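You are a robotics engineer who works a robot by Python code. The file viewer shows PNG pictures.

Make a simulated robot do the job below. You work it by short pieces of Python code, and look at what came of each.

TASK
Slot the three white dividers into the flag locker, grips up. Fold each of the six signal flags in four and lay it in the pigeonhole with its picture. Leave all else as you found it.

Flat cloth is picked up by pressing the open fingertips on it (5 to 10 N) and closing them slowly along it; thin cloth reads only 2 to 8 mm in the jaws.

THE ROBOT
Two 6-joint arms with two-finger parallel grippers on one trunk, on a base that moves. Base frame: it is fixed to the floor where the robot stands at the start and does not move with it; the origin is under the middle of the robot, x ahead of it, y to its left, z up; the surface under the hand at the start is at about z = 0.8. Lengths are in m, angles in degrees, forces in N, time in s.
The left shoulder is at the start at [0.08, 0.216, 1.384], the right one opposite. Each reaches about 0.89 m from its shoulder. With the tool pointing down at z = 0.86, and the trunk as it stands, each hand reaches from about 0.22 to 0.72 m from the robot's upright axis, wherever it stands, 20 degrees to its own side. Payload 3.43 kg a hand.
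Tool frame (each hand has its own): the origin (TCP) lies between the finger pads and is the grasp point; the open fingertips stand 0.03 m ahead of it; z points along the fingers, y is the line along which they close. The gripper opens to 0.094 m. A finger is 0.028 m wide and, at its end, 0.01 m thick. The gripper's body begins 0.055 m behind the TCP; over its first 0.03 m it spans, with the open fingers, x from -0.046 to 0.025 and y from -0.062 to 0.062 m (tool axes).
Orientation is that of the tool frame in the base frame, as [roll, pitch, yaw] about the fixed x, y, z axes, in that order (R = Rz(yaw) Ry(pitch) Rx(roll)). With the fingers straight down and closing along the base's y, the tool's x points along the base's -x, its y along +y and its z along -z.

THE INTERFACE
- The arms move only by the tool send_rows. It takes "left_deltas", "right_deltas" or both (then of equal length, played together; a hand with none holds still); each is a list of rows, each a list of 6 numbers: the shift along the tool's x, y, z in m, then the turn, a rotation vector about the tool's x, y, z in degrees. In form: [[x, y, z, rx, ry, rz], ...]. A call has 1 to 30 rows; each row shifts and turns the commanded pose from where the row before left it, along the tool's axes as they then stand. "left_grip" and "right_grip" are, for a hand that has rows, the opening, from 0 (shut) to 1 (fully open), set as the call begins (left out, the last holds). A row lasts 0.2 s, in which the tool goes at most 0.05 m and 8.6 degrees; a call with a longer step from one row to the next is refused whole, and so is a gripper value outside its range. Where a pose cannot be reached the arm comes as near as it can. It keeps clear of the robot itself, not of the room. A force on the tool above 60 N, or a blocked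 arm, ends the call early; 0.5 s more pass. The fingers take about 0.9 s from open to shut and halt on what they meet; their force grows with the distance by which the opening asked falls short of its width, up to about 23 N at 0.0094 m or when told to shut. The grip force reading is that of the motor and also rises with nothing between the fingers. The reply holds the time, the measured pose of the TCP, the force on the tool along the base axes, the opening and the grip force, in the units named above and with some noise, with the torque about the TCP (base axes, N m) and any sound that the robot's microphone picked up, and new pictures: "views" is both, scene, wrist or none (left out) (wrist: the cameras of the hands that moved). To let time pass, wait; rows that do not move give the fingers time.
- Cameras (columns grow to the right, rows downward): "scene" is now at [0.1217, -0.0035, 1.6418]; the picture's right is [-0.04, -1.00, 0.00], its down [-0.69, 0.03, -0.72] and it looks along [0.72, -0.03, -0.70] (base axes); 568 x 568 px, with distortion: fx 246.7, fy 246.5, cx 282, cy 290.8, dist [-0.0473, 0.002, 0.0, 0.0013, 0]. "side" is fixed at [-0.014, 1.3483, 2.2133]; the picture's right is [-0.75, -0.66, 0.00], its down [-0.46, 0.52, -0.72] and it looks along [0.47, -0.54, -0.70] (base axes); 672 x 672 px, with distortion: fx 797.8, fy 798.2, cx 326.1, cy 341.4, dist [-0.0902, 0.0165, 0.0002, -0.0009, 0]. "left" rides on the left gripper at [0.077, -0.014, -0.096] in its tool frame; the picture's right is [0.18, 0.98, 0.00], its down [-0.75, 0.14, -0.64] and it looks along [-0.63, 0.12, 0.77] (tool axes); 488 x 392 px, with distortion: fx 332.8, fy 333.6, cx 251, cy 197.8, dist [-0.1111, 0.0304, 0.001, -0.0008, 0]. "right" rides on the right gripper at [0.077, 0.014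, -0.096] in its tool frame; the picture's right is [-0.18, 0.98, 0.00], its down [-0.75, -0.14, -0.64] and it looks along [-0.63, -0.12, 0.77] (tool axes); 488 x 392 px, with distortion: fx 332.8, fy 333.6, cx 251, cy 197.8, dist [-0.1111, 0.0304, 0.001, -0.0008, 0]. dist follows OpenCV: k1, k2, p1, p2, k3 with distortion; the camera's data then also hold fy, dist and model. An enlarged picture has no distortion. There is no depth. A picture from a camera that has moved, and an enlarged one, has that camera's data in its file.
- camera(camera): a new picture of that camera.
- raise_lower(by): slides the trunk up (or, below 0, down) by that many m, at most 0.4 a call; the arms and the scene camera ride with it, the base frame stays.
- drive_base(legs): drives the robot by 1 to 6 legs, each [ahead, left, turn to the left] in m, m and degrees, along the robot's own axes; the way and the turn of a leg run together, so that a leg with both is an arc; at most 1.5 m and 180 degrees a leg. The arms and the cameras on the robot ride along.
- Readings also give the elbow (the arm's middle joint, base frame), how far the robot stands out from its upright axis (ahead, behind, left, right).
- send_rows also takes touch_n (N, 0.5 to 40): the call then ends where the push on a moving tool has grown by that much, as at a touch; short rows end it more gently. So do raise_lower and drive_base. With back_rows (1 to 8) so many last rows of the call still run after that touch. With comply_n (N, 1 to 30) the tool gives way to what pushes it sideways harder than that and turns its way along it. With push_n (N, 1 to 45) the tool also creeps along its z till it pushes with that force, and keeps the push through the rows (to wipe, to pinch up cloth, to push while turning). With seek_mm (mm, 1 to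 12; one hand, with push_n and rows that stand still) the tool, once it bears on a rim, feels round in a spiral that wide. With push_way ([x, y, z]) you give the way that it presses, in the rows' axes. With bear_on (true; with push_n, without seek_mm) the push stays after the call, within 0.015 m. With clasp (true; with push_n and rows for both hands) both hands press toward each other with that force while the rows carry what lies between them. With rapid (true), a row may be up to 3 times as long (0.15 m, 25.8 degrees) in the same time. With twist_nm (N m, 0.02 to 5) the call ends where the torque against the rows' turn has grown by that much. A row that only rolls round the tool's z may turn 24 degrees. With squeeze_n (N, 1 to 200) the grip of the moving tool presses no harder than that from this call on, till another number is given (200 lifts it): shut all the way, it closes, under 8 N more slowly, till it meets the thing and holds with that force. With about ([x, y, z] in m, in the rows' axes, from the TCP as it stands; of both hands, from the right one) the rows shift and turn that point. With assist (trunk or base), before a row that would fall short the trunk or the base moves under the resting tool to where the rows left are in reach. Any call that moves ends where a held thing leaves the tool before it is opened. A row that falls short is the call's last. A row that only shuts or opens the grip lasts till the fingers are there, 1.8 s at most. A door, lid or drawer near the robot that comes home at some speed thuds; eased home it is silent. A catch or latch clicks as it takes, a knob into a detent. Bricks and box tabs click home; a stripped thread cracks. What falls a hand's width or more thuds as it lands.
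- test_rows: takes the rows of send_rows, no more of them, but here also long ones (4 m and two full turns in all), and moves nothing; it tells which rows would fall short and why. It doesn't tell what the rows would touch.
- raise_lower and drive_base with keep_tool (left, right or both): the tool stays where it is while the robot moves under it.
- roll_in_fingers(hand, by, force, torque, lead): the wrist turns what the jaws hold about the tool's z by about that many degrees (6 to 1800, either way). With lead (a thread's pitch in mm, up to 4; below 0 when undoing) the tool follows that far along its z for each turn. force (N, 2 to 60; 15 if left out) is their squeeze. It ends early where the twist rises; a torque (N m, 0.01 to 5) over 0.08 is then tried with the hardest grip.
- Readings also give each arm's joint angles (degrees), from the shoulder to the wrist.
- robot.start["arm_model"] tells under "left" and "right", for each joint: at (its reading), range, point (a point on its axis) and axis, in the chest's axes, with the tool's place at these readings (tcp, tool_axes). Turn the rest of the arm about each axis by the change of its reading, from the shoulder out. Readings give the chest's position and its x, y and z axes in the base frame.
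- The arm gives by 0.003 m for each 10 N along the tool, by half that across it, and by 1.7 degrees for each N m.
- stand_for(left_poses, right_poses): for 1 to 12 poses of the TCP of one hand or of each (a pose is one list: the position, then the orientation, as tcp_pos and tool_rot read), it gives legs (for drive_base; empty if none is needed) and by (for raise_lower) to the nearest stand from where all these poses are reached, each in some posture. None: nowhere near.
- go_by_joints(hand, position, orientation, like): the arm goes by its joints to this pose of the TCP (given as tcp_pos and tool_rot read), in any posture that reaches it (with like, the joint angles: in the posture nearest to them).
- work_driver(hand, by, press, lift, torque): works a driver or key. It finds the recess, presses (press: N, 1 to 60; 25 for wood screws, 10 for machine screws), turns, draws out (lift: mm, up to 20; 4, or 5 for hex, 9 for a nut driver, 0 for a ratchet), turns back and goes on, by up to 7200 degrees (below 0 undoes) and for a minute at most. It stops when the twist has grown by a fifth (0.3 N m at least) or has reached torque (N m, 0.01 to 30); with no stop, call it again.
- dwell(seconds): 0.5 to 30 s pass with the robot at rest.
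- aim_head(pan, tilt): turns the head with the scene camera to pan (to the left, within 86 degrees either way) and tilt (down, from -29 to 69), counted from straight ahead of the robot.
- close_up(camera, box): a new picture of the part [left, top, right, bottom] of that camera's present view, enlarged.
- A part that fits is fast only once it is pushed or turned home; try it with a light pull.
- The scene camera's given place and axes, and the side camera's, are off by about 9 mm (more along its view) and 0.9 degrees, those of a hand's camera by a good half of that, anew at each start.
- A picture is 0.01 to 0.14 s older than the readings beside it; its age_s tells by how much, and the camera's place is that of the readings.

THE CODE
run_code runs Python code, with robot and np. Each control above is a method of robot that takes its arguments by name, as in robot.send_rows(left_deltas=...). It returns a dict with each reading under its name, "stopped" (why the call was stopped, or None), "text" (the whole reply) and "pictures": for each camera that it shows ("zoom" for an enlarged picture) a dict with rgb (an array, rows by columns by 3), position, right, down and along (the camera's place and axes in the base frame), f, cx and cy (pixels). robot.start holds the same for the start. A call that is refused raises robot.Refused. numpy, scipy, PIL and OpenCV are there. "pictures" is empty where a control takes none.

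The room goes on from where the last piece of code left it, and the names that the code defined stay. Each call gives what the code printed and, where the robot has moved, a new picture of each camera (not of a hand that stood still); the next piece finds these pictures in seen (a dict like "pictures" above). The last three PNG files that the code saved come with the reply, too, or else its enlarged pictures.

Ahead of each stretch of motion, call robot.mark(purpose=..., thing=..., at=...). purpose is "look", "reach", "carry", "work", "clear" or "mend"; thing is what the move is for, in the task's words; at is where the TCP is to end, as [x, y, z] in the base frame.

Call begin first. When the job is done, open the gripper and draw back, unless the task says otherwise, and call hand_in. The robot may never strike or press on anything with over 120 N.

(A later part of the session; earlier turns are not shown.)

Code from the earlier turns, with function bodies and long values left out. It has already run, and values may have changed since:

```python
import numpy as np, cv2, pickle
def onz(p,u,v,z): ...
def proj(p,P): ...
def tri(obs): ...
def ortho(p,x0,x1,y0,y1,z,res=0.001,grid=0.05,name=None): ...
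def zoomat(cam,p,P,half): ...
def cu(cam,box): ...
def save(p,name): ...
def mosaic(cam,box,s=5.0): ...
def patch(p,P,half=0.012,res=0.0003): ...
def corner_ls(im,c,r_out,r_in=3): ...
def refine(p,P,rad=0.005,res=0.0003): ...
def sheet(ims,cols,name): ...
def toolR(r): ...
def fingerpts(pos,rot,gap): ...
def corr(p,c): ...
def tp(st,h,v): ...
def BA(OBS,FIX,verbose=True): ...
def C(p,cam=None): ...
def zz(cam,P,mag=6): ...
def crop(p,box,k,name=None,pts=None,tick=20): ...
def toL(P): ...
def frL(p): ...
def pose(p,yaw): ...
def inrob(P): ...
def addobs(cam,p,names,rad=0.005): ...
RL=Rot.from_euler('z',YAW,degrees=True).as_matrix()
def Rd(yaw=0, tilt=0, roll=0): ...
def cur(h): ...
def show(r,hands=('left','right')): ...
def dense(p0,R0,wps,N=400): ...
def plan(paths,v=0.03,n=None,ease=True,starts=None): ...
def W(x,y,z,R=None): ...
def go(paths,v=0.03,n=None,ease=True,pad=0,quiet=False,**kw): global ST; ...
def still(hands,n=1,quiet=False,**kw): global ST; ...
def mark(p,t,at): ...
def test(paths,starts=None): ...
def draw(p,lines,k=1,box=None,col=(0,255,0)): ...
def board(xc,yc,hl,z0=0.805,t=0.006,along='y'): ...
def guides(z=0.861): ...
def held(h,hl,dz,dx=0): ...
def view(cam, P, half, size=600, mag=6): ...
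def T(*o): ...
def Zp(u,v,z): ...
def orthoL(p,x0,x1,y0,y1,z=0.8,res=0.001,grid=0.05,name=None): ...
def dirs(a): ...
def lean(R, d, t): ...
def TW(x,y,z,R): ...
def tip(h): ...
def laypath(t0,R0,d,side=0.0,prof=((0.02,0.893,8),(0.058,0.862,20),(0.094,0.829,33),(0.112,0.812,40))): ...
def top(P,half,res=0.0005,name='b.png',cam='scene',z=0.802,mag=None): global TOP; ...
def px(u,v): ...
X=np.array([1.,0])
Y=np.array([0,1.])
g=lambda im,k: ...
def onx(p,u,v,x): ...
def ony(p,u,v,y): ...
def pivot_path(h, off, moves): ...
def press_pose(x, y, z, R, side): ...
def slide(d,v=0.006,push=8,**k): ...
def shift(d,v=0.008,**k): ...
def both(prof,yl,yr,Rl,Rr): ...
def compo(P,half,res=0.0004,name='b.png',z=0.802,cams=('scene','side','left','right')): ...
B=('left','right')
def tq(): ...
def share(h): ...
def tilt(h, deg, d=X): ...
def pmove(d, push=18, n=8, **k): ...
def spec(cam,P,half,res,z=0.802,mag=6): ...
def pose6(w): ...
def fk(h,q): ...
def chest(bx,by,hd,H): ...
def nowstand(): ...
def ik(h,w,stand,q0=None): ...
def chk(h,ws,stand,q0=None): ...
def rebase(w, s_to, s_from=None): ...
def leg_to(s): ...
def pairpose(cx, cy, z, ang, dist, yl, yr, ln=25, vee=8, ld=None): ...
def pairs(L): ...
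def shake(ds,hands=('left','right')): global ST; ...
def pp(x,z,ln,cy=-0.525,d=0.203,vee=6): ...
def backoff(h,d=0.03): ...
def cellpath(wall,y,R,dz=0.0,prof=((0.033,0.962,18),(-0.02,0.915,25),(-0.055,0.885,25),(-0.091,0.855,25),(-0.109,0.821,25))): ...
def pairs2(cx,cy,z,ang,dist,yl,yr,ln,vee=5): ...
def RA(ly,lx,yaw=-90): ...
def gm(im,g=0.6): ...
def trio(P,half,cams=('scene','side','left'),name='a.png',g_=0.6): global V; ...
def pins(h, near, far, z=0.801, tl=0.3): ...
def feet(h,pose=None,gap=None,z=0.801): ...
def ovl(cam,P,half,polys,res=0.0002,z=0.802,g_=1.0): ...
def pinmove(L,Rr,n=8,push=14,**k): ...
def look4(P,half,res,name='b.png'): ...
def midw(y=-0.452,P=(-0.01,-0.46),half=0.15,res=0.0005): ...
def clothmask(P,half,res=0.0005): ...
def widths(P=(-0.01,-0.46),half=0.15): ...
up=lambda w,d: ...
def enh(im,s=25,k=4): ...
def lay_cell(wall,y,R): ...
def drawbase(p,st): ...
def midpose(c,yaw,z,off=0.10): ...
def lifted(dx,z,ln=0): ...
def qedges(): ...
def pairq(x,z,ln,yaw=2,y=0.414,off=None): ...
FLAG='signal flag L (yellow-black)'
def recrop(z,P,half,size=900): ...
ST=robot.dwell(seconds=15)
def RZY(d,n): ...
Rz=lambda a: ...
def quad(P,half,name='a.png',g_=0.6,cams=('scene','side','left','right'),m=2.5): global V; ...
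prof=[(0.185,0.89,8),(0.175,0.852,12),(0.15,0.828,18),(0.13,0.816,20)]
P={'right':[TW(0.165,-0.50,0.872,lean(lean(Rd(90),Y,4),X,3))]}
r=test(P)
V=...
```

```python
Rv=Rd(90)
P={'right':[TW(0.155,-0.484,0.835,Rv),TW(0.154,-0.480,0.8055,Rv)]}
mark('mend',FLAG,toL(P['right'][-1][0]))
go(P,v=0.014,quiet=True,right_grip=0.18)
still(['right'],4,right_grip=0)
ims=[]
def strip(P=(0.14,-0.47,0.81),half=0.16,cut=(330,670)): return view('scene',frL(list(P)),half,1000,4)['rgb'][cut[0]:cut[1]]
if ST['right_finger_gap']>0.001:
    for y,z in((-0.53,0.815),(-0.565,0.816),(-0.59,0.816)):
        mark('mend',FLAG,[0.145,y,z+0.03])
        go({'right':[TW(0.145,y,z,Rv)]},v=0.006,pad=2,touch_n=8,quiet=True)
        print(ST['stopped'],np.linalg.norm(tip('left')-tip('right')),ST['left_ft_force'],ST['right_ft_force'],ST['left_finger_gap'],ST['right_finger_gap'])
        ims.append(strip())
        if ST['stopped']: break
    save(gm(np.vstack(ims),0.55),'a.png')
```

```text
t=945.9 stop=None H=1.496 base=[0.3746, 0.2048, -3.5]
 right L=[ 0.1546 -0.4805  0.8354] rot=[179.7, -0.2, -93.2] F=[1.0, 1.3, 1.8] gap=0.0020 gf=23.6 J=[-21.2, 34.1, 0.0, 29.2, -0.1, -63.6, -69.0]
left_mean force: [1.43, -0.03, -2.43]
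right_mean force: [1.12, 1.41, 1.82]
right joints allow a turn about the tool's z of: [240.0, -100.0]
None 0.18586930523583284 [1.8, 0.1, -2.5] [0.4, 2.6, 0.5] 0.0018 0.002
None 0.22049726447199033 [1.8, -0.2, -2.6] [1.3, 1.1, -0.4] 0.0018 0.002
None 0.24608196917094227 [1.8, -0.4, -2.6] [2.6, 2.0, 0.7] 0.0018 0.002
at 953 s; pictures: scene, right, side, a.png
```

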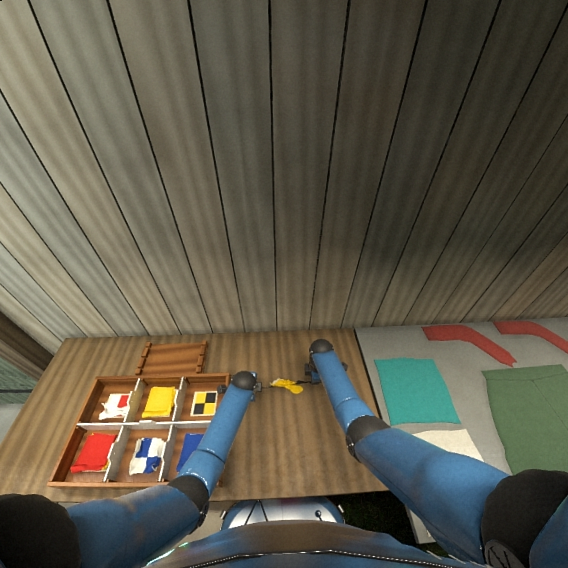

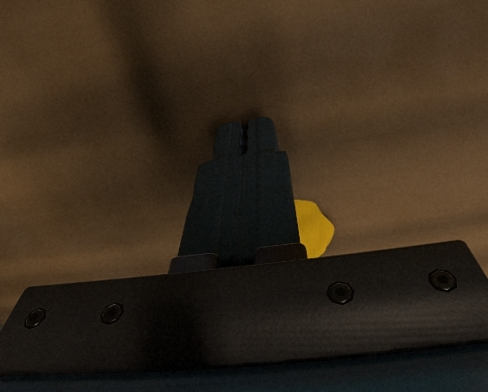

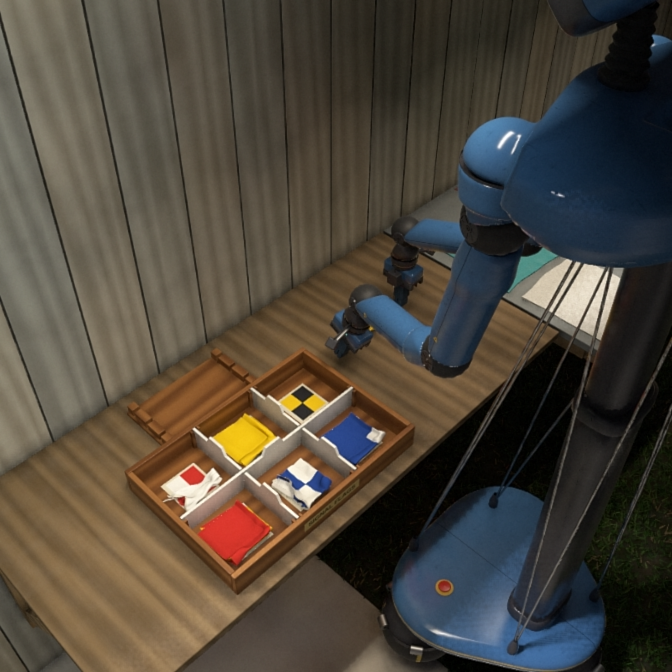

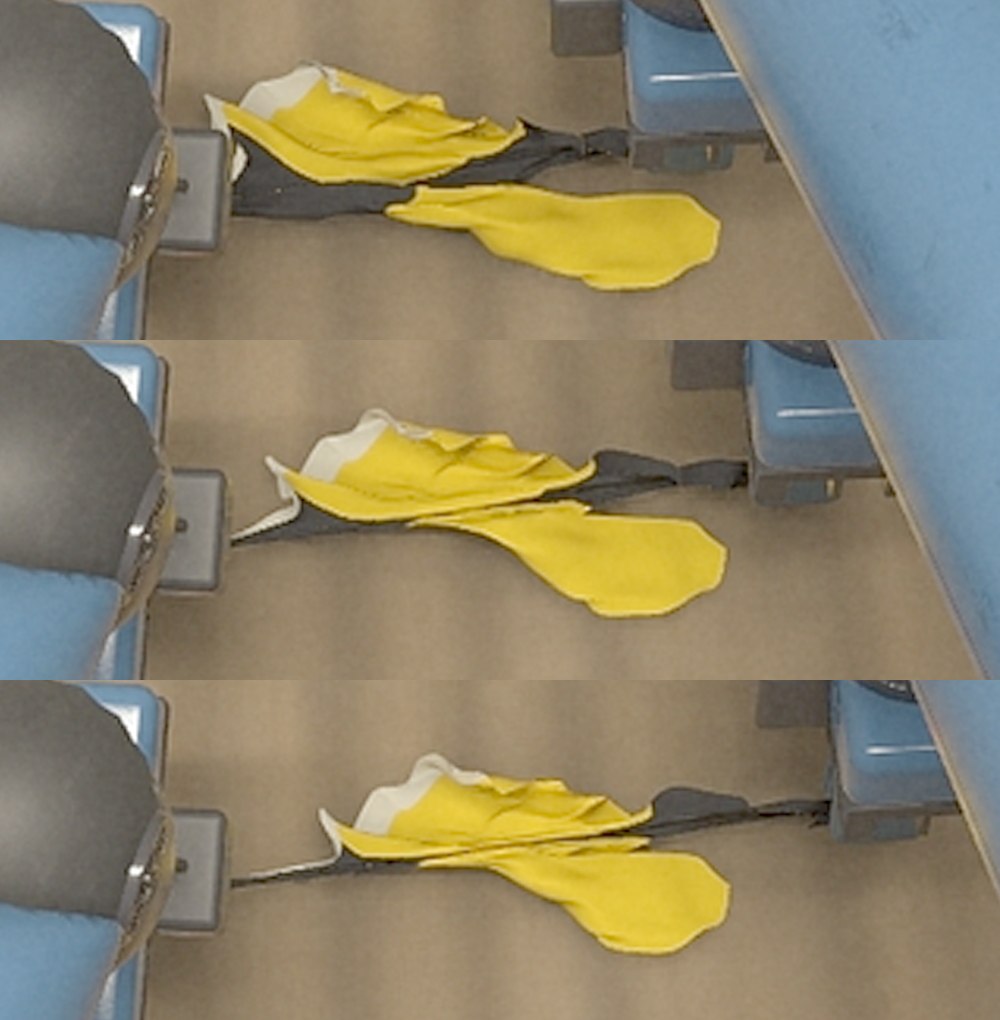

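```python
ims=[]
for y in (-0.605,-0.618,-0.630,-0.642):
    mark('mend',FLAG,[0.145,y,0.846])
    go({'right':[TW(0.145,y,0.816,Rv)]},v=0.005,pad=3,touch_n=8,quiet=True)
    mf=[l for l in ST['text'].split('\n') if 'mean' in l]
    print(ST['stopped'],round(np.linalg.norm(tip('left')-tip('right')),4),mf,ST['left_finger_gap'],ST['right_finger_gap'])
    ims.append(strip((0.14,-0.49,0.81),0.16,(360,640)))
    if ST['stopped'] or ST['left_ft_force'][1]<-2.5: break
save(gm(np.vstack(ims),0.55),'a.png')
```

```text
None 0.2598 ['left_mean force: [1.81, -0.55, -2.56]', 'right_mean force: [2.85, 1.55, -0.96]'] 0.0018 0.002
None 0.2739 ['left_mean force: [1.8, -0.67, -2.55]', 'right_mean force: [1.85, 0.68, 0.29]'] 0.0018 0.002
None 0.2858 ['left_mean force: [1.81, -0.98, -2.55]', 'right_mean force: [1.34, 1.51, -1.17]'] 0.0018 0.002
None 0.2972 ['left_mean force: [1.82, -1.6, -2.56]', 'right_mean force: [2.68, 3.17, -0.36]'] 0.0018 0.002
at 960 s; pictures: scene, right, side, a.png
```

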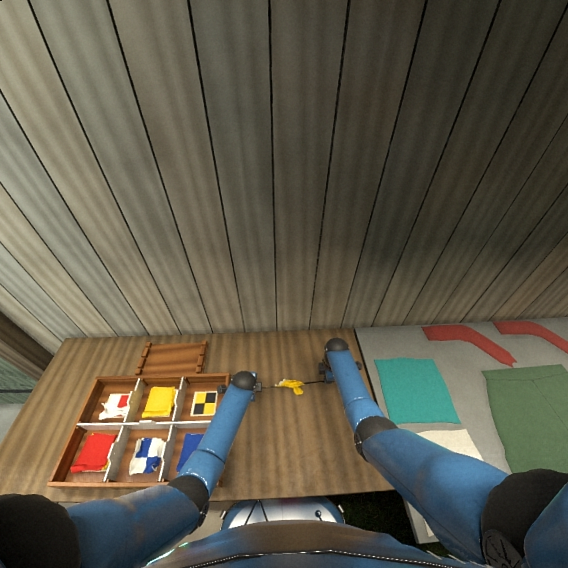

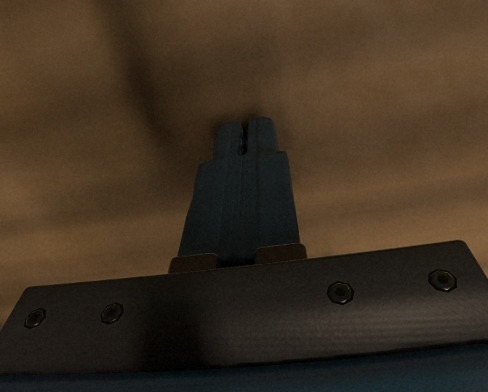

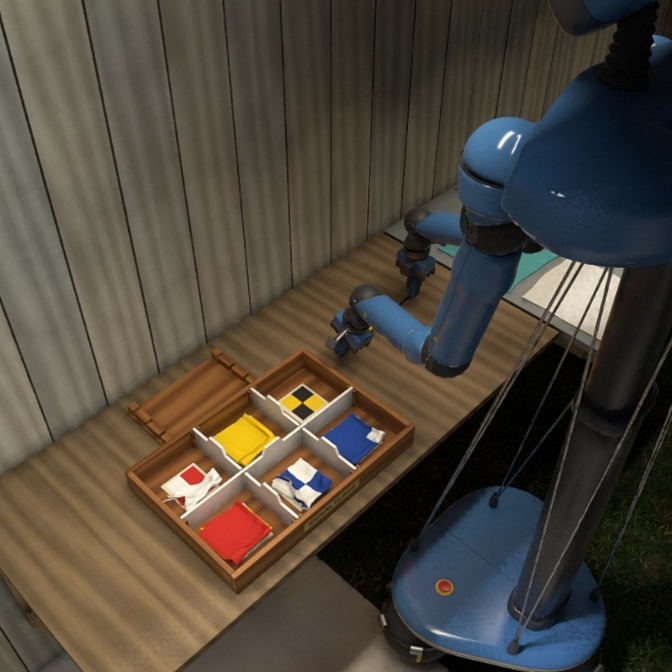

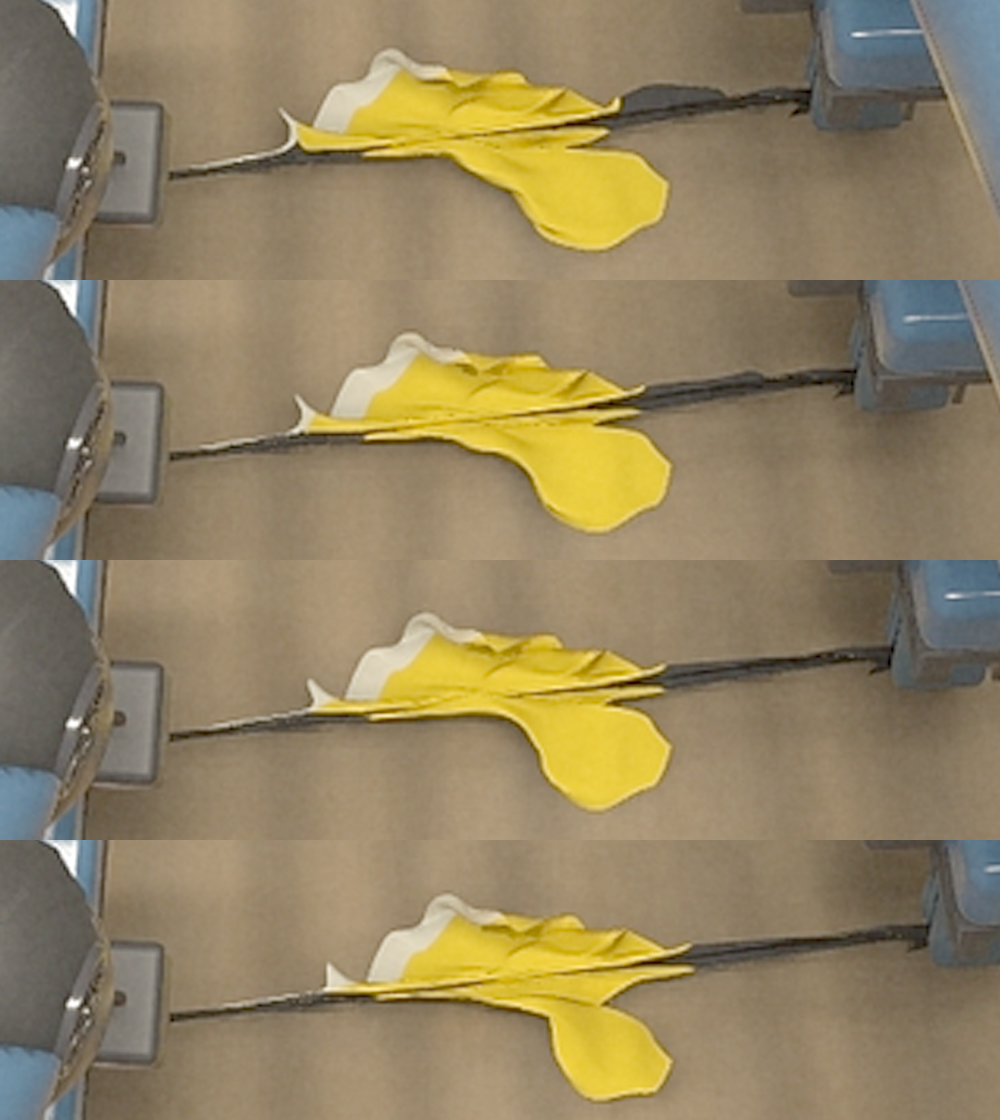

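```python
import scipy.sparse as sp, time
class Cl:
    def __init__(s,N=13,Lz=0.22,M=0.012,k=800,mu=0.7,alt=False,kb=0.0,seed=0):
        s.N=N; g=np.linspace(-Lz/2,Lz/2,N); U,Vv=np.meshgrid(g,g,indexing='ij'); s.x0=np.stack([U.ravel(),Vv.ravel(),0*U.ravel()],1)
        ix=np.arange(N*N).reshape(N,N); s.ix=ix; T=[]
        for i in range(N-1):
            for j in range(N-1):
                a,b,c,d=ix[i,j],ix[i+1,j],ix[i+1,j+1],ix[i,j+1]
                T+= [(a,b,d),(b,c,d)] if (alt and (i+j)%2) else [(a,b,c),(a,c,d)]
        s.T=np.array(T); E=np.unique(np.sort(np.vstack([s.T[:,[0,1]],s.T[:,[1,2]],s.T[:,[2,0]]]),1),axis=0); s.E=E
        s.D=sp.csr_matrix((np.r_[np.ones(len(E)),-np.ones(len(E))],(np.r_[np.arange(len(E)),np.arange(len(E))],np.r_[E[:,0],E[:,1]])),shape=(len(E),N*N)); s.Dt=s.D.T.tocsr()
        s.L0=np.linalg.norm(s.D@s.x0,axis=1); s.m=M/N/N; s.k=k; s.mu=mu
        s.dt=0.55*np.sqrt(s.m/k); s.c=0.12*np.sqrt(k*s.m); s.x=s.x0.copy(); s.v=0*s.x; s.rng=np.random.default_rng(seed); s.x[:,2]+=s.rng.random(N*N)*1e-4; s.F=0
    def run(s,T,grips=(),floor=True,air=4.0):
        # grips: (ids, shift vector)
        n=int(T/s.dt); x=s.x; v=s.v; dt=s.dt
        ids=np.concatenate([np.atleast_1d(g[0]) for g in grips]).astype(int) if grips else np.zeros(0,int)
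        vv=np.vstack([np.tile(np.array(g[1],float)/T,(len(np.atleast_1d(g[0])),1)) for g in grips]) if grips else np.zeros((0,3))
        for it in range(n):
            d=s.D@x; l=np.sqrt((d*d).sum(1))+1e-9; u=d/l[:,None]
            f=s.k*(l-s.L0)+s.c*((s.D@v)*u).sum(1)
            Fv=-(s.Dt@(u*f[:,None])); v+=Fv*(dt/s.m); v[:,2]-=9.81*dt; v*=1-air*dt
            if floor:
                dv=np.maximum(0,-(x[:,2]/dt+v[:,2])); v[:,2]+=dv
                sp_=np.sqrt(v[:,0]**2+v[:,1]**2)+1e-12; v[:,:2]*=np.maximum(0,1-s.mu*dv/sp_)[:,None]
            v[ids]=vv; x+=v*dt
        s.F=[Fv[np.atleast_1d(g[0])].sum(0) for g in grips]
    def smooth(s):
        from scipy.interpolate import BSpline
        N=s.N; P=s.x.reshape(N,N,3); t=np.linspace(0,N-1,4*(N-1)+1); Bm=BSpline(np.arange(-3,N+3),np.eye(N+2),3)(t)
        A=np.vstack([2*np.eye(N)[0]-np.eye(N)[1],np.eye(N),2*np.eye(N)[-1]-np.eye(N)[-2]]); Bm=Bm@A
        return np.einsum('ai,bj,ijk->abk',Bm,Bm,P)
    def draw(s,ax=(0,1),size=400,half=0.17,raw=False):
        P=s.x.reshape(s.N,s.N,3) if raw else s.smooth(); n=P.shape[0]; c=s.x.mean(0); im=np.full((size,size,3),(150,120,90),np.uint8); o=3-sum(ax); q=[]
        for i in range(n-1):
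            for j in range(n-1):
                Qq=P[[i,i+1,i+1,i],[j,j,j+1,j+1]]; nr=np.cross(Qq[2]-Qq[0],Qq[3]-Qq[1]); sh=0.55+0.45*abs(nr[o])/(np.linalg.norm(nr)+1e-12)
                col=np.array((240,210,30) if (i<(n-1)/2)==(j<(n-1)/2) else (70,70,75))*sh; q.append((Qq[:,o].mean(),Qq,col))
        for _,Qq,col in sorted(q,key=lambda a:a[0]):
            uv=np.stack([(Qq[:,ax[0]]-c[ax[0]])/half*size/2+size/2,size/2-(Qq[:,ax[1]]-c[ax[1]])/half*size/2],1); cv2.fillPoly(im,[np.int32(uv*16)],tuple(map(int,col)),cv2.LINE_AA,4)
        return im
t0=time.time(); cl=Cl(); ix=cl.ix; ims=[]
# a flat pinch with no ridge, then hang by one hem
near=lambda c,p,r:np.where((abs(c.x[:,0]-p[0])<r[0])&(abs(c.x[:,1]-p[1])<r[1]))[0]
G=[(near(cl,(a,b),(0.015,0.008)),(0,-np.sign(b)*0.034,0)) for a in(-0.092,0.092) for b in(-0.036,0.036)]
cl.run(1.0,G); cl.run(0.3); ims+=[cl.draw(),cl.draw(raw=True)]
cl.run(1.5,[(ix[0,0],(0,0,0.3)),(ix[-1,0],(0,0,0.3))]); cl.run(0.7,[(ix[0,0],(0,0,0)),(ix[-1,0],(0,0,0))]); ims+=[cl.draw((0,2))]
print(time.time()-t0,cl.dt); sheet(ims,3,'a.png')
```

```text
2.551490068435669 0.00016385698772415996
at 960 s; pictures: a.png
```

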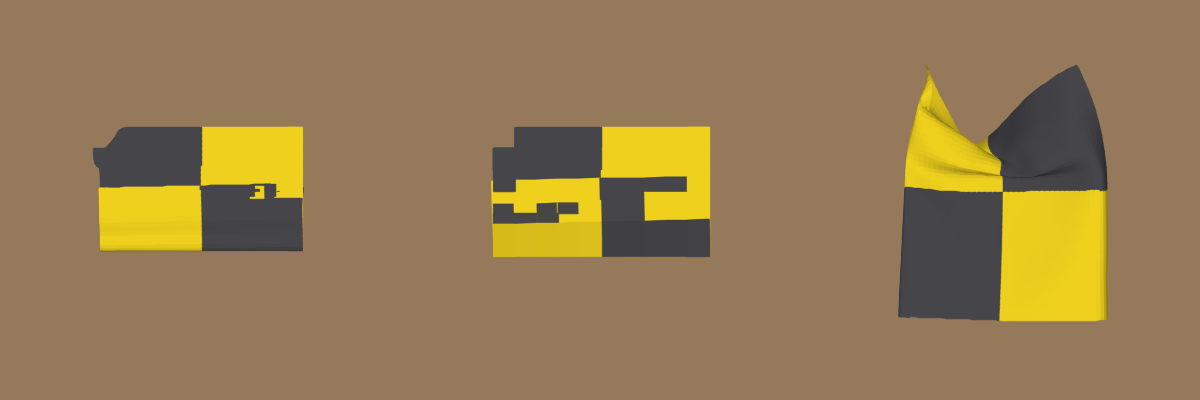

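```python
import copy
def crumple(seed,**k):
    c=Cl(seed=seed,**k); c.x*=np.array([0.35,0.35,1]); c.x+=c.rng.normal(0,0.004,c.x.shape); c.x[:,2]=abs(c.x[:,2]); c.run(0.3,air=300); c.run(0.3,air=20); return c
def pull(c,a,b,L,T=1.0,z=0.012,dirn=None,rel=0.25):
    pa,pb=c.x[np.atleast_1d(a)].mean(0),c.x[np.atleast_1d(b)].mean(0); d=pb-pa; d[2]=0
    if dirn is not None: d=np.array([*dirn,0.])
    d/=np.linalg.norm(d); m=(pa+pb)/2; m[2]=z
    c.run(T,[(a,m-d*L/2-pa),(b,m+d*L/2-pb)],air=10); F=np.linalg.norm(c.F[0])
    if rel: c.run(rel,air=10)
    return F
def area(c):
    from scipy.spatial import ConvexHull
    P=c.smooth().reshape(-1,3)[:,:2]; im=np.zeros((400,400),np.uint8); S=c.smooth()[:,:,:2]; S=(S-P.mean(0))*1000+200
    for i in range(0,S.shape[0]-2,2):
        for j in range(0,S.shape[0]-2,2): cv2.fillConvexPoly(im,np.int32(S[[i,i+2,i+2,i],[j,j,j+2,j+2]]),1)
    return round(im.sum()/1e6/0.0484,2)
t0=time.time(); ims=[]; base=[]
for alt in (False,True):
    c=crumple(1,alt=alt); ix=c.ix; ims.append(c.draw())
    F1=pull(c,ix[0,0],ix[-1,0],0.22,dirn=(1,0)); ims.append(c.draw()); a1=area(c)
    h=copy.deepcopy(c); h.run(1.0,[(ix[0,0],(0,0,0.3)),(ix[-1,0],(0,0,0.3))]); h.run(0.7,[(ix[0,0],(0,0,0)),(ix[-1,0],(0,0,0))]); ims+=[h.draw((0,2))]
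    F2=pull(c,ix[0,0],ix[-1,-1],0.325,dirn=(1,0),rel=0); ims.append(c.draw()); print(F1,F2,a1,area(c)); base.append(c)
print(time.time()-t0); sheet(ims,4,'a.png')
```

```text
1.3648800216556445 3.219657042786173 0.09 0.19
0.40860907092514126 2.7662057773801156 0.16 0.32
6.916851758956909
at 960 s; pictures: a.png
```

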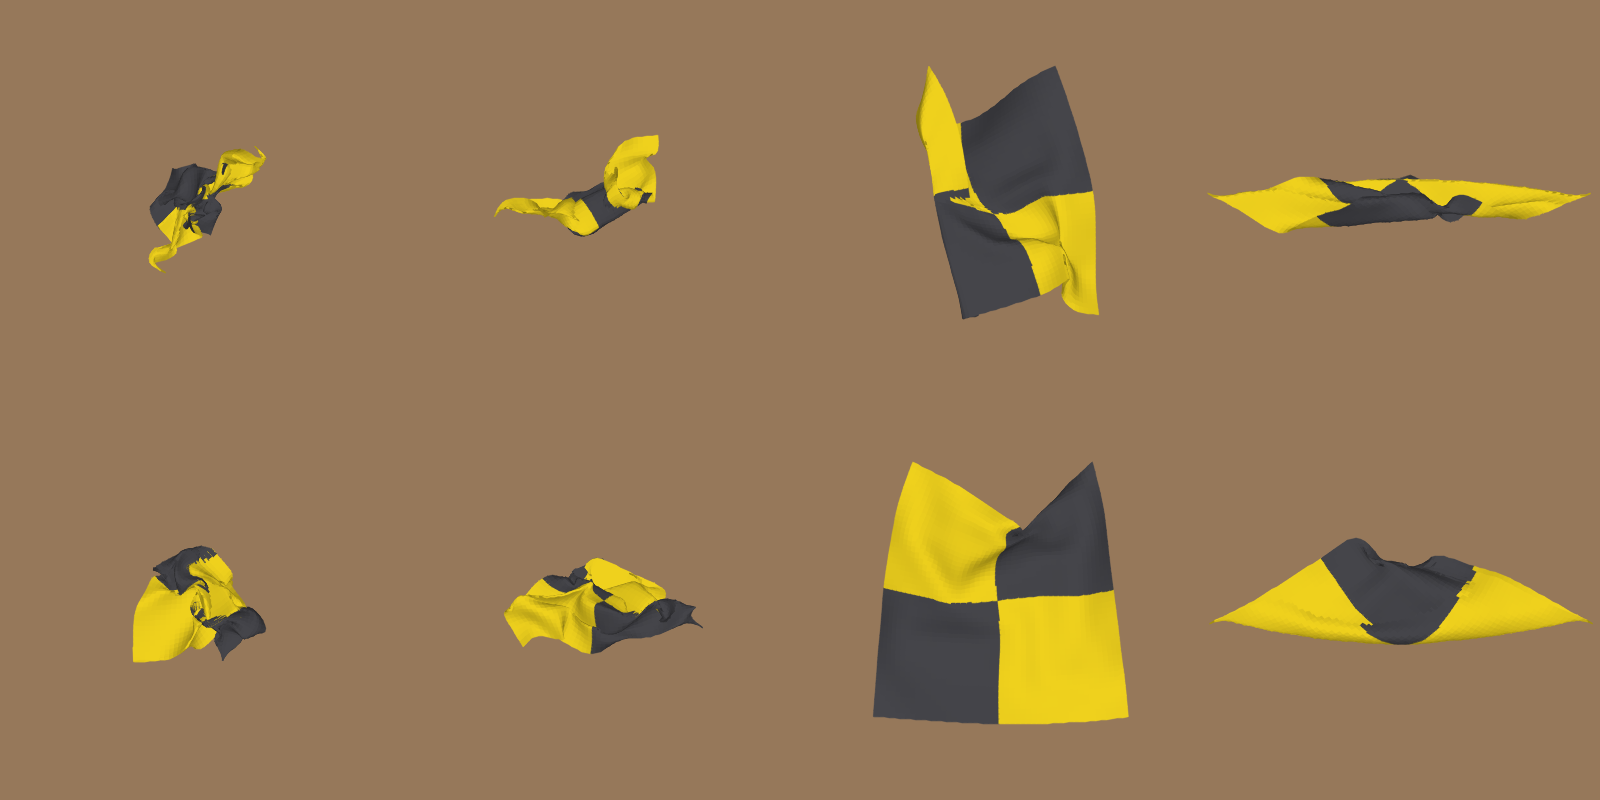

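```python
P={'left':[TW(0.135,-0.35,0.86,lean(Rd(-93),X,16)),TW(0.15,-0.353,0.985,lean(Rd(-90),X,14))],'right':[TW(0.145,-0.632,0.86,lean(Rd(90),X,5)),TW(0.15,-0.628,0.985,lean(Rd(90),X,14))]}
r=test(P)
if r['text'].startswith('every'):
    mark('mend',FLAG,toL(P['right'][-1][0]))
    go(P,v=0.03,pad=5)
    c=view('scene',frL([0.15,-0.49,0.94]),0.16,900,4); d=view('side',frL([0.15,-0.49,0.94]),0.14,900,5)
    sheet([gm(c['rgb'],0.55),gm(d['rgb'],0.55)],2,'a.png')
```

```text
every row is in reach
t=962.0 stop=None H=1.496 base=[0.3746, 0.2048, -3.5]
 left L=[ 0.1422 -0.3537  1.0141] rot=[165.7, -0.6, 87.0] F=[0.3, 0.3, -4.9] gap=0.0018 gf=22.7 J=[-17.4, 11.5, 0.0, 96.9, -4.9, -94.9, -73.3]
 right L=[ 0.1427 -0.6294  1.0138] rot=[-166.0, -0.1, -92.9] F=[0.8, 0.2, -2.8] gap=0.0018 gf=22.5 J=[-4.5, 9.2, 0.0, 99.9, -1.0, -95.2, -86.3]
left_mean force: [0.21, 0.3, -4.82]
right_mean force: [0.73, 0.23, -2.66]
left joints allow a turn about the tool's z of: [90.0, -240.0]
right joints allow a turn about the tool's z of: [250.0, -80.0]
at 962 s; pictures: scene, right, left, side, a.png
```

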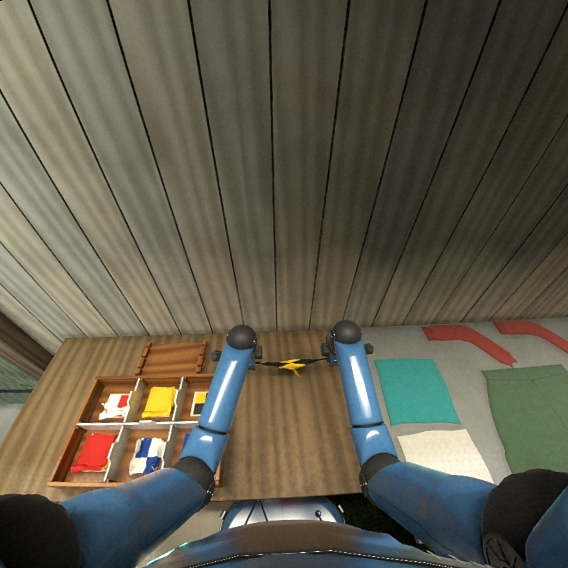

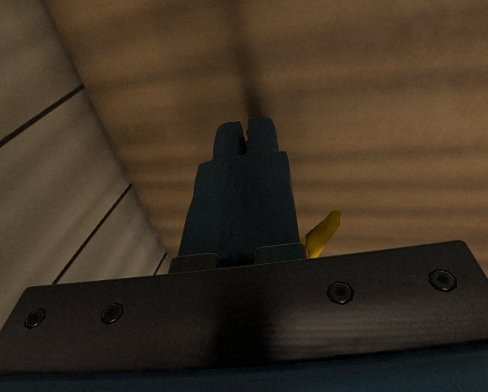

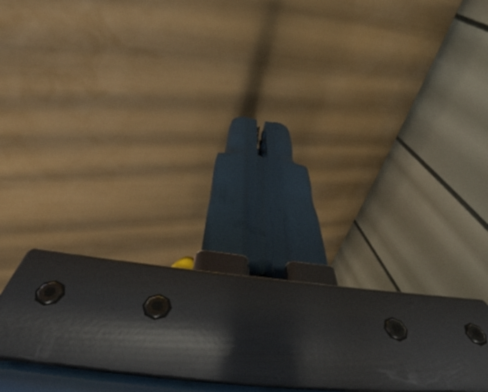

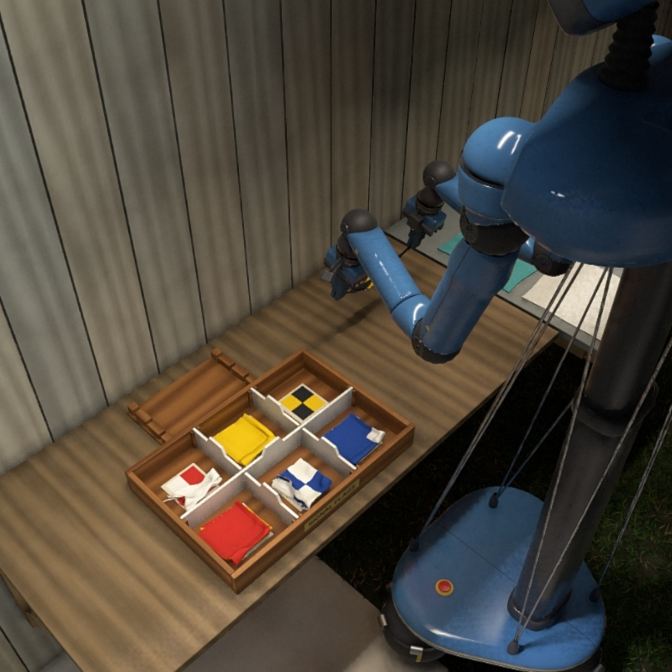

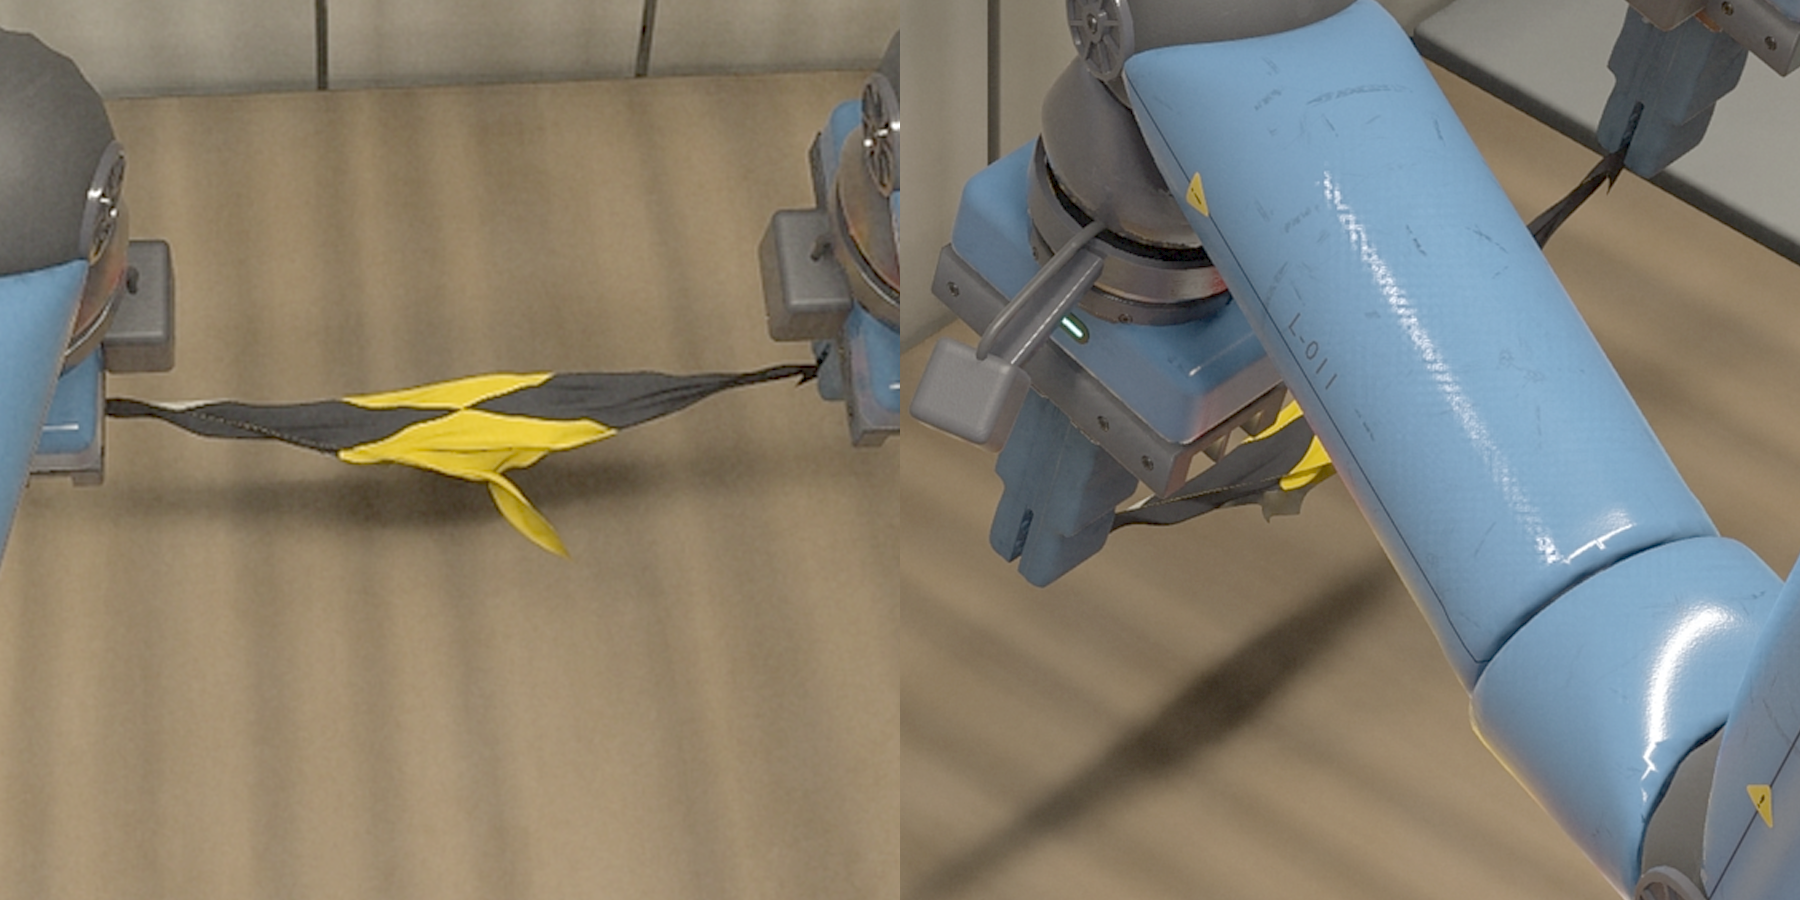

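```python
ims=[]
for i in range(3):
    mark('mend',FLAG,toL(cur('right')[0])+[0,0.013,0])
    shift({'left':(0,-0.012,0),'right':(0,0.013,0)},v=0.008,pad=4,quiet=True)
    mf=[l for l in ST['text'].split('\n') if 'mean' in l]
    print(round(np.linalg.norm(tip('left')-tip('right')),4),mf)
    ims.append(view('scene',frL([0.15,-0.49,0.95]),0.15,1000,4)['rgb'][340:720])
save(gm(np.vstack(ims),0.55),'a.png')
```

```text
0.2498 ['left_mean force: [1.57, 2.06, -2.83]', 'right_mean force: [0.73, -0.86, -1.09]']
0.2256 ['left_mean force: [-1.06, 1.92, -3.11]', 'right_mean force: [2.05, 0.4, -0.17]']
0.2 ['left_mean force: [-0.1, 0.38, -3.6]', 'right_mean force: [1.97, 0.65, -1.32]']
at 967 s; pictures: scene, right, left, side, a.png
```

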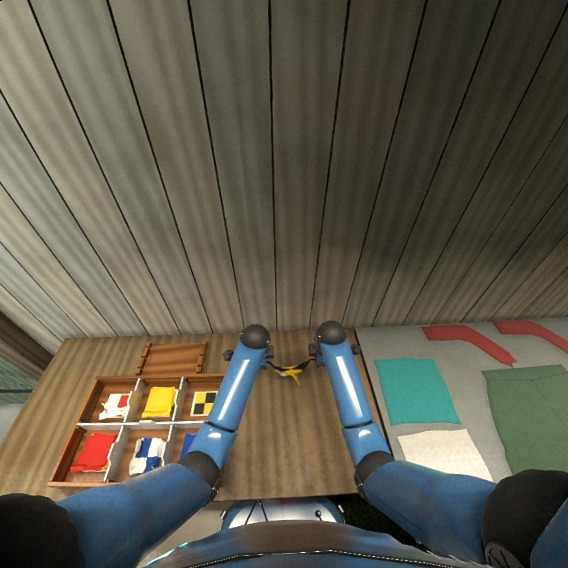

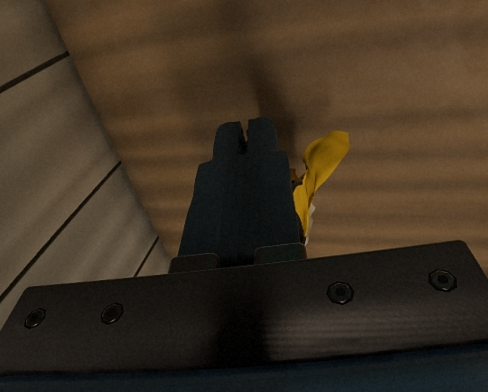

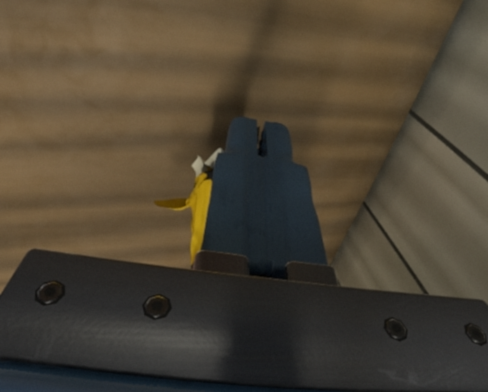

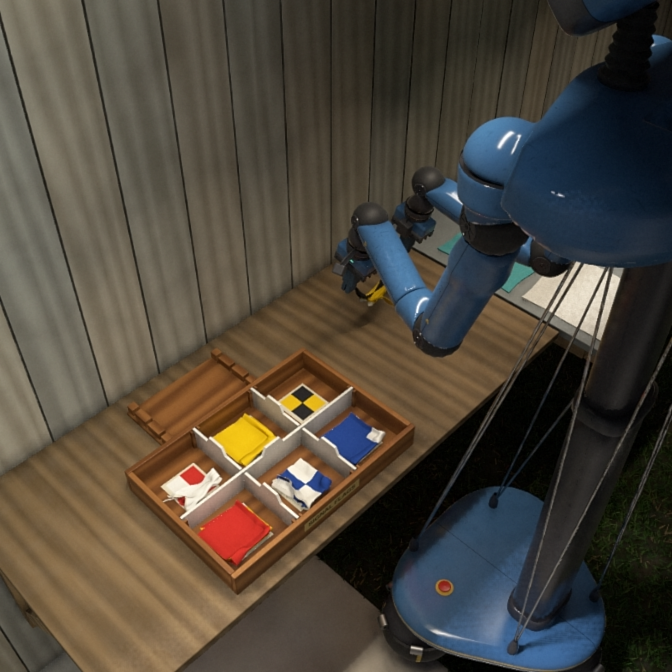

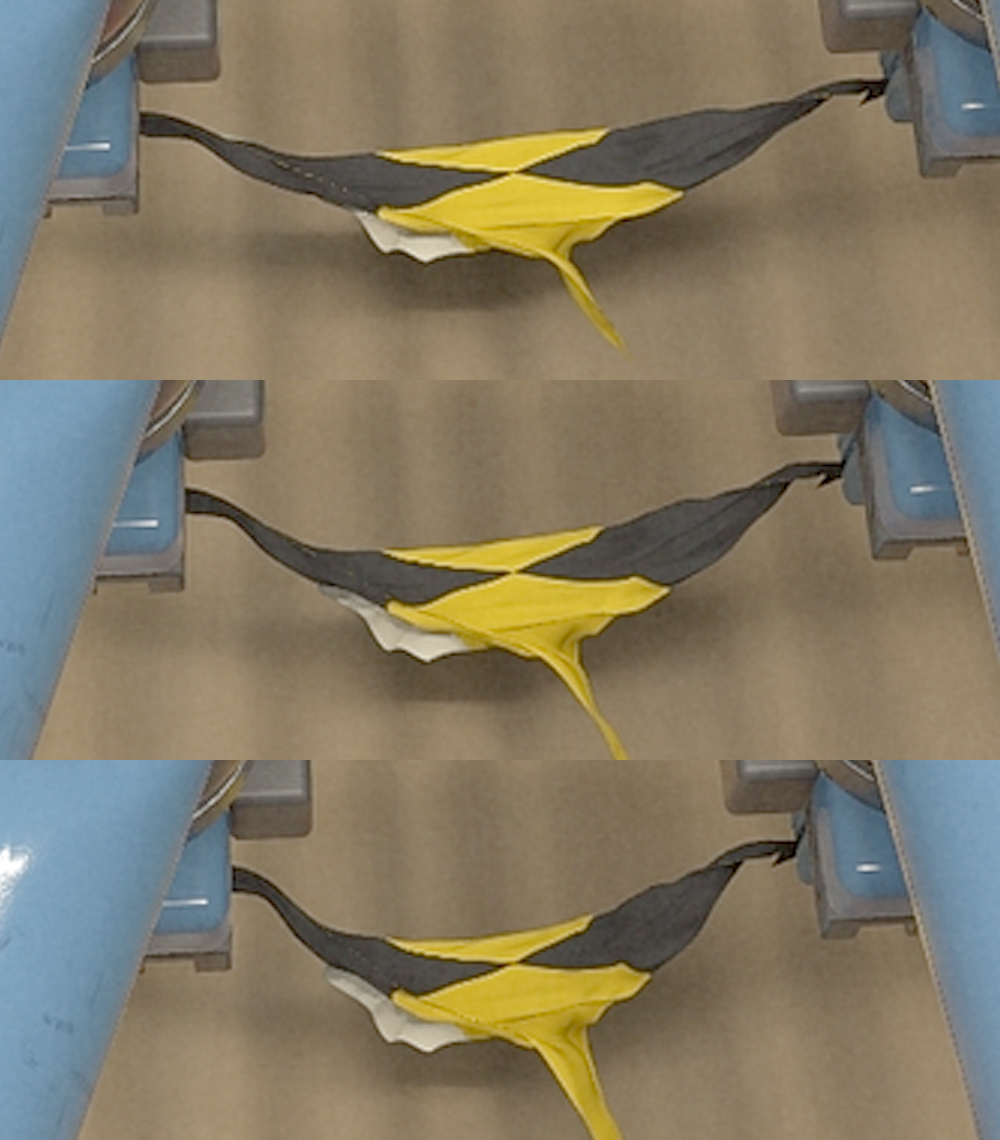

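```python
t0=time.time(); ims=[]
for N,k,M in ((13,400,0.004),(11,400,0.004),(9,400,0.004)):
    c=crumple(2,N=N,k=k,M=M); ix=c.ix; ims.append(c.draw())
    F1=pull(c,ix[0,0],ix[-1,0],0.24,dirn=(1,0),T=0.6); ims.append(c.draw()); l1=np.linalg.norm(c.x[ix[0,0]]-c.x[ix[-1,0]])
    F2=pull(c,ix[0,0],ix[-1,-1],0.34,dirn=(1,0),T=0.6,rel=0); ims.append(c.draw())
    c.run(0.5,[(ix[0,0],(0.025,0,0.2)),(ix[-1,-1],(-0.025,0,0.2))]); c.run(0.4,[(ix[0,0],(0,0,0)),(ix[-1,-1],(0,0,0))]); ims+=[c.draw((0,2))]
    print(N,F1,l1,F2)
print(time.time()-t0); sheet(ims,4,'a.png')
```

```text
13 1.0874658817303362 0.1557422656521447 3.5036883221356265
11 1.3539285604934013 0.130363803636528 3.6246944833573456
9 1.6020780645894097 0.12991814937158125 3.88163821805844
6.403201580047607
at 967 s; pictures: a.png
```

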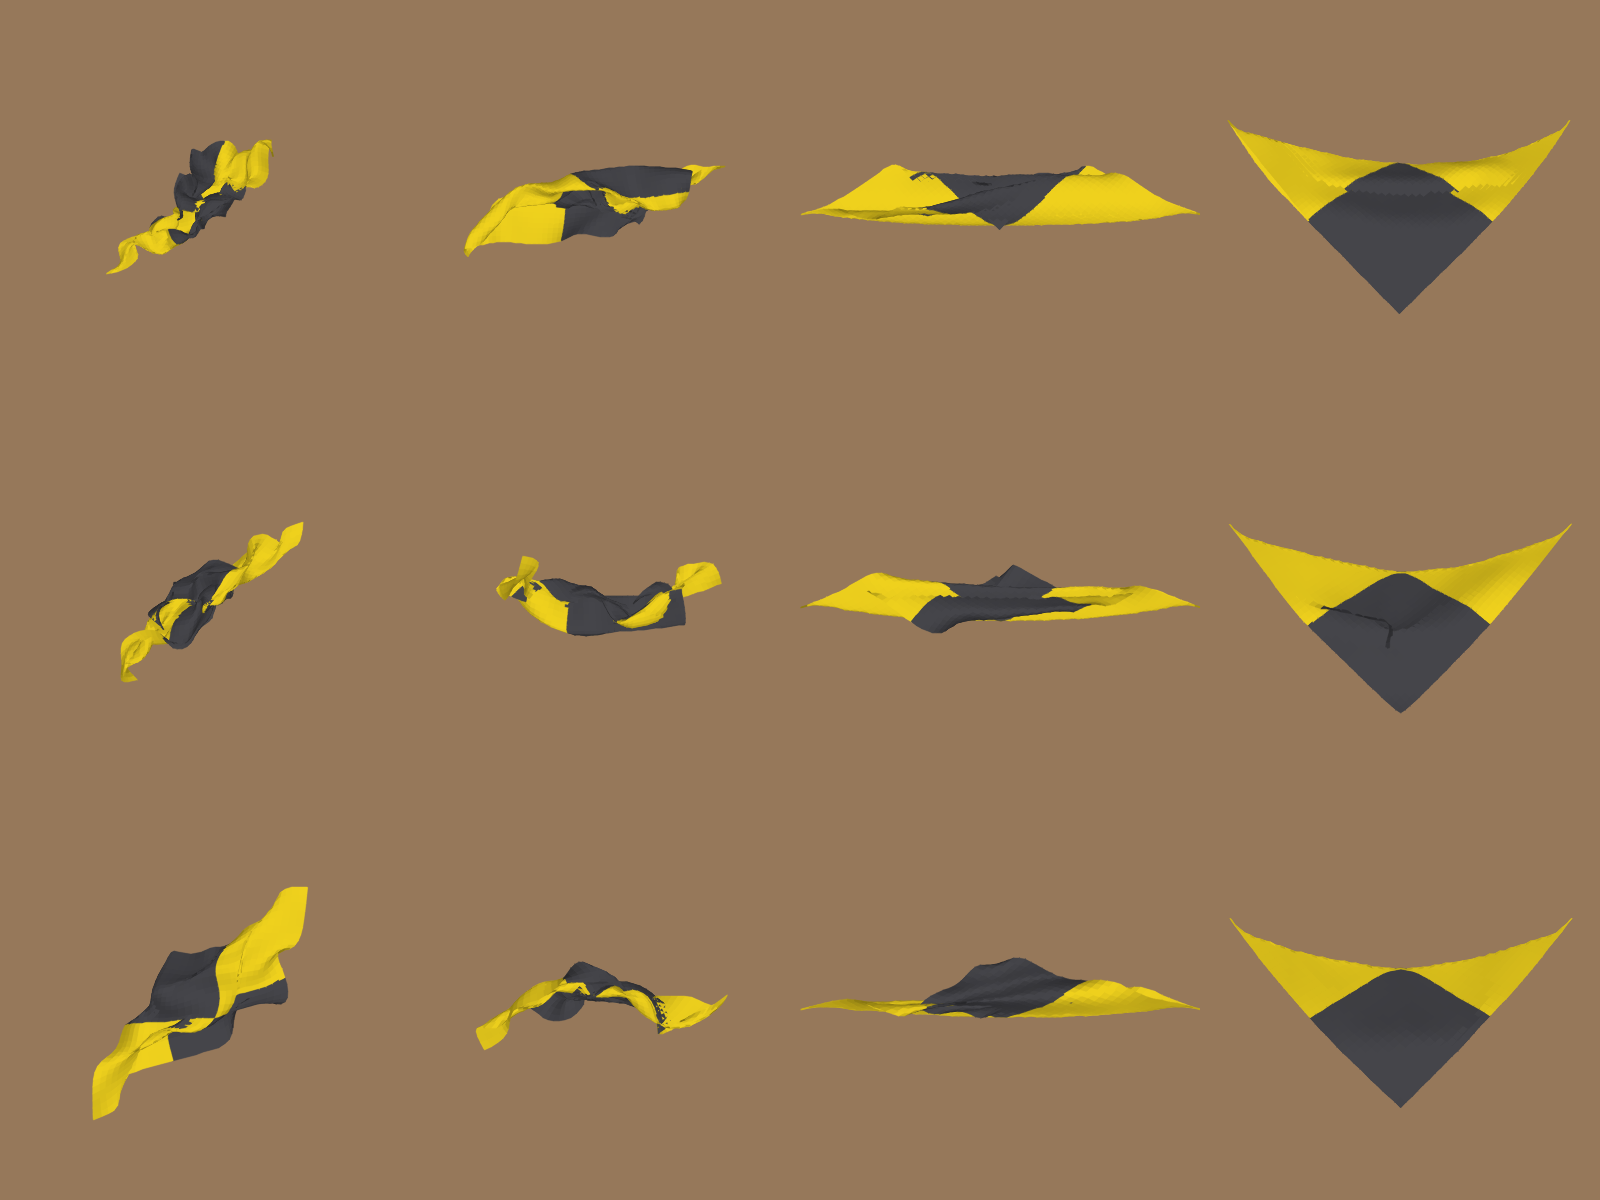

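```python
class Pl(Cl):
    def __init__(s,Fy=0.03,Fc=None,**k):
        super().__init__(**k); s.Fy=Fy; s.Fc=Fy if Fc is None else Fc; s.Lr=s.L0.copy()
    def run(s,T,grips=(),floor=True,air=4.0):
        n=int(T/s.dt); x=s.x; v=s.v; dt=s.dt; ey=s.Fy/s.k; ec=s.Fc/s.k
        ids=np.concatenate([np.atleast_1d(g[0]) for g in grips]).astype(int) if grips else np.zeros(0,int)
        vv=np.vstack([np.tile(np.array(g[1],float)/T,(len(np.atleast_1d(g[0])),1)) for g in grips]) if grips else np.zeros((0,3))
        for it in range(n):
            d=s.D@x; l=np.sqrt((d*d).sum(1))+1e-9; u=d/l[:,None]
            s.Lr=np.minimum(s.L0,np.minimum(np.maximum(s.Lr,l-ey),l+ec))
            f=s.k*(l-s.Lr)+s.c*0.15*((s.D@v)*u).sum(1)
            Fv=-(s.Dt@(u*f[:,None])); v+=Fv*(dt/s.m); v[:,2]-=9.81*dt; v*=1-air*dt
            if floor:
                dv=np.maximum(0,-(x[:,2]/dt+v[:,2])); v[:,2]+=dv
                sp_=np.sqrt(v[:,0]**2+v[:,1]**2)+1e-12; v[:,:2]*=np.maximum(0,1-s.mu*dv/sp_)[:,None]
            v[ids]=vv; x+=v*dt
        s.F=[Fv[np.atleast_1d(g[0])].sum(0) for g in grips]
def shrunk(sx,sy,seed=0,**k):
    c=Pl(seed=seed,**k); c.x*=np.array([sx,sy,0]); c.x[:,:2]+=c.rng.normal(0,0.001,(len(c.x),2)); c.x[:,2]=c.rng.random(len(c.x))*0.002; c.Lr=np.minimum(c.L0,np.linalg.norm(c.D@c.x,axis=1)); return c
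t0=time.time(); ims=[]
for Fy,Fc,alt in ((0.04,0.04,False),(0.04,0.005,False),(0.04,0.005,True)):
    c=shrunk(0.6,0.4,N=11,k=400,M=0.006,Fy=Fy,Fc=Fc,alt=alt); ix=c.ix; ims.append(c.draw())
    F1=pull(c,ix[0,0],ix[-1,0],0.235,dirn=(1,0),T=0.8); ims.append(c.draw()); l1=np.linalg.norm(c.x[ix[0,0]]-c.x[ix[-1,0]])
    F2=pull(c,ix[0,0],ix[-1,-1],0.33,dirn=(1,0),T=0.8,rel=0); ims.append(c.draw())
    c.run(0.5,[(ix[0,0],(0.025,0,0.2)),(ix[-1,-1],(-0.025,0,0.2))]); c.run(0.4,[(ix[0,0],(0,0,0)),(ix[-1,-1],(0,0,0))]); ims+=[c.draw((0,2))]
    print(F1,l1,F2)
print(time.time()-t0); sheet(ims,4,'a.png')
```

```text
0.8353926941428375 0.1696817278055621 1.7294219355286726
0.7992499549433372 0.11556654328899824 1.9093310303729052
0.9628779104738455 0.13175063125637645 1.4542635542411881
5.353013753890991
at 967 s; pictures: a.png
```

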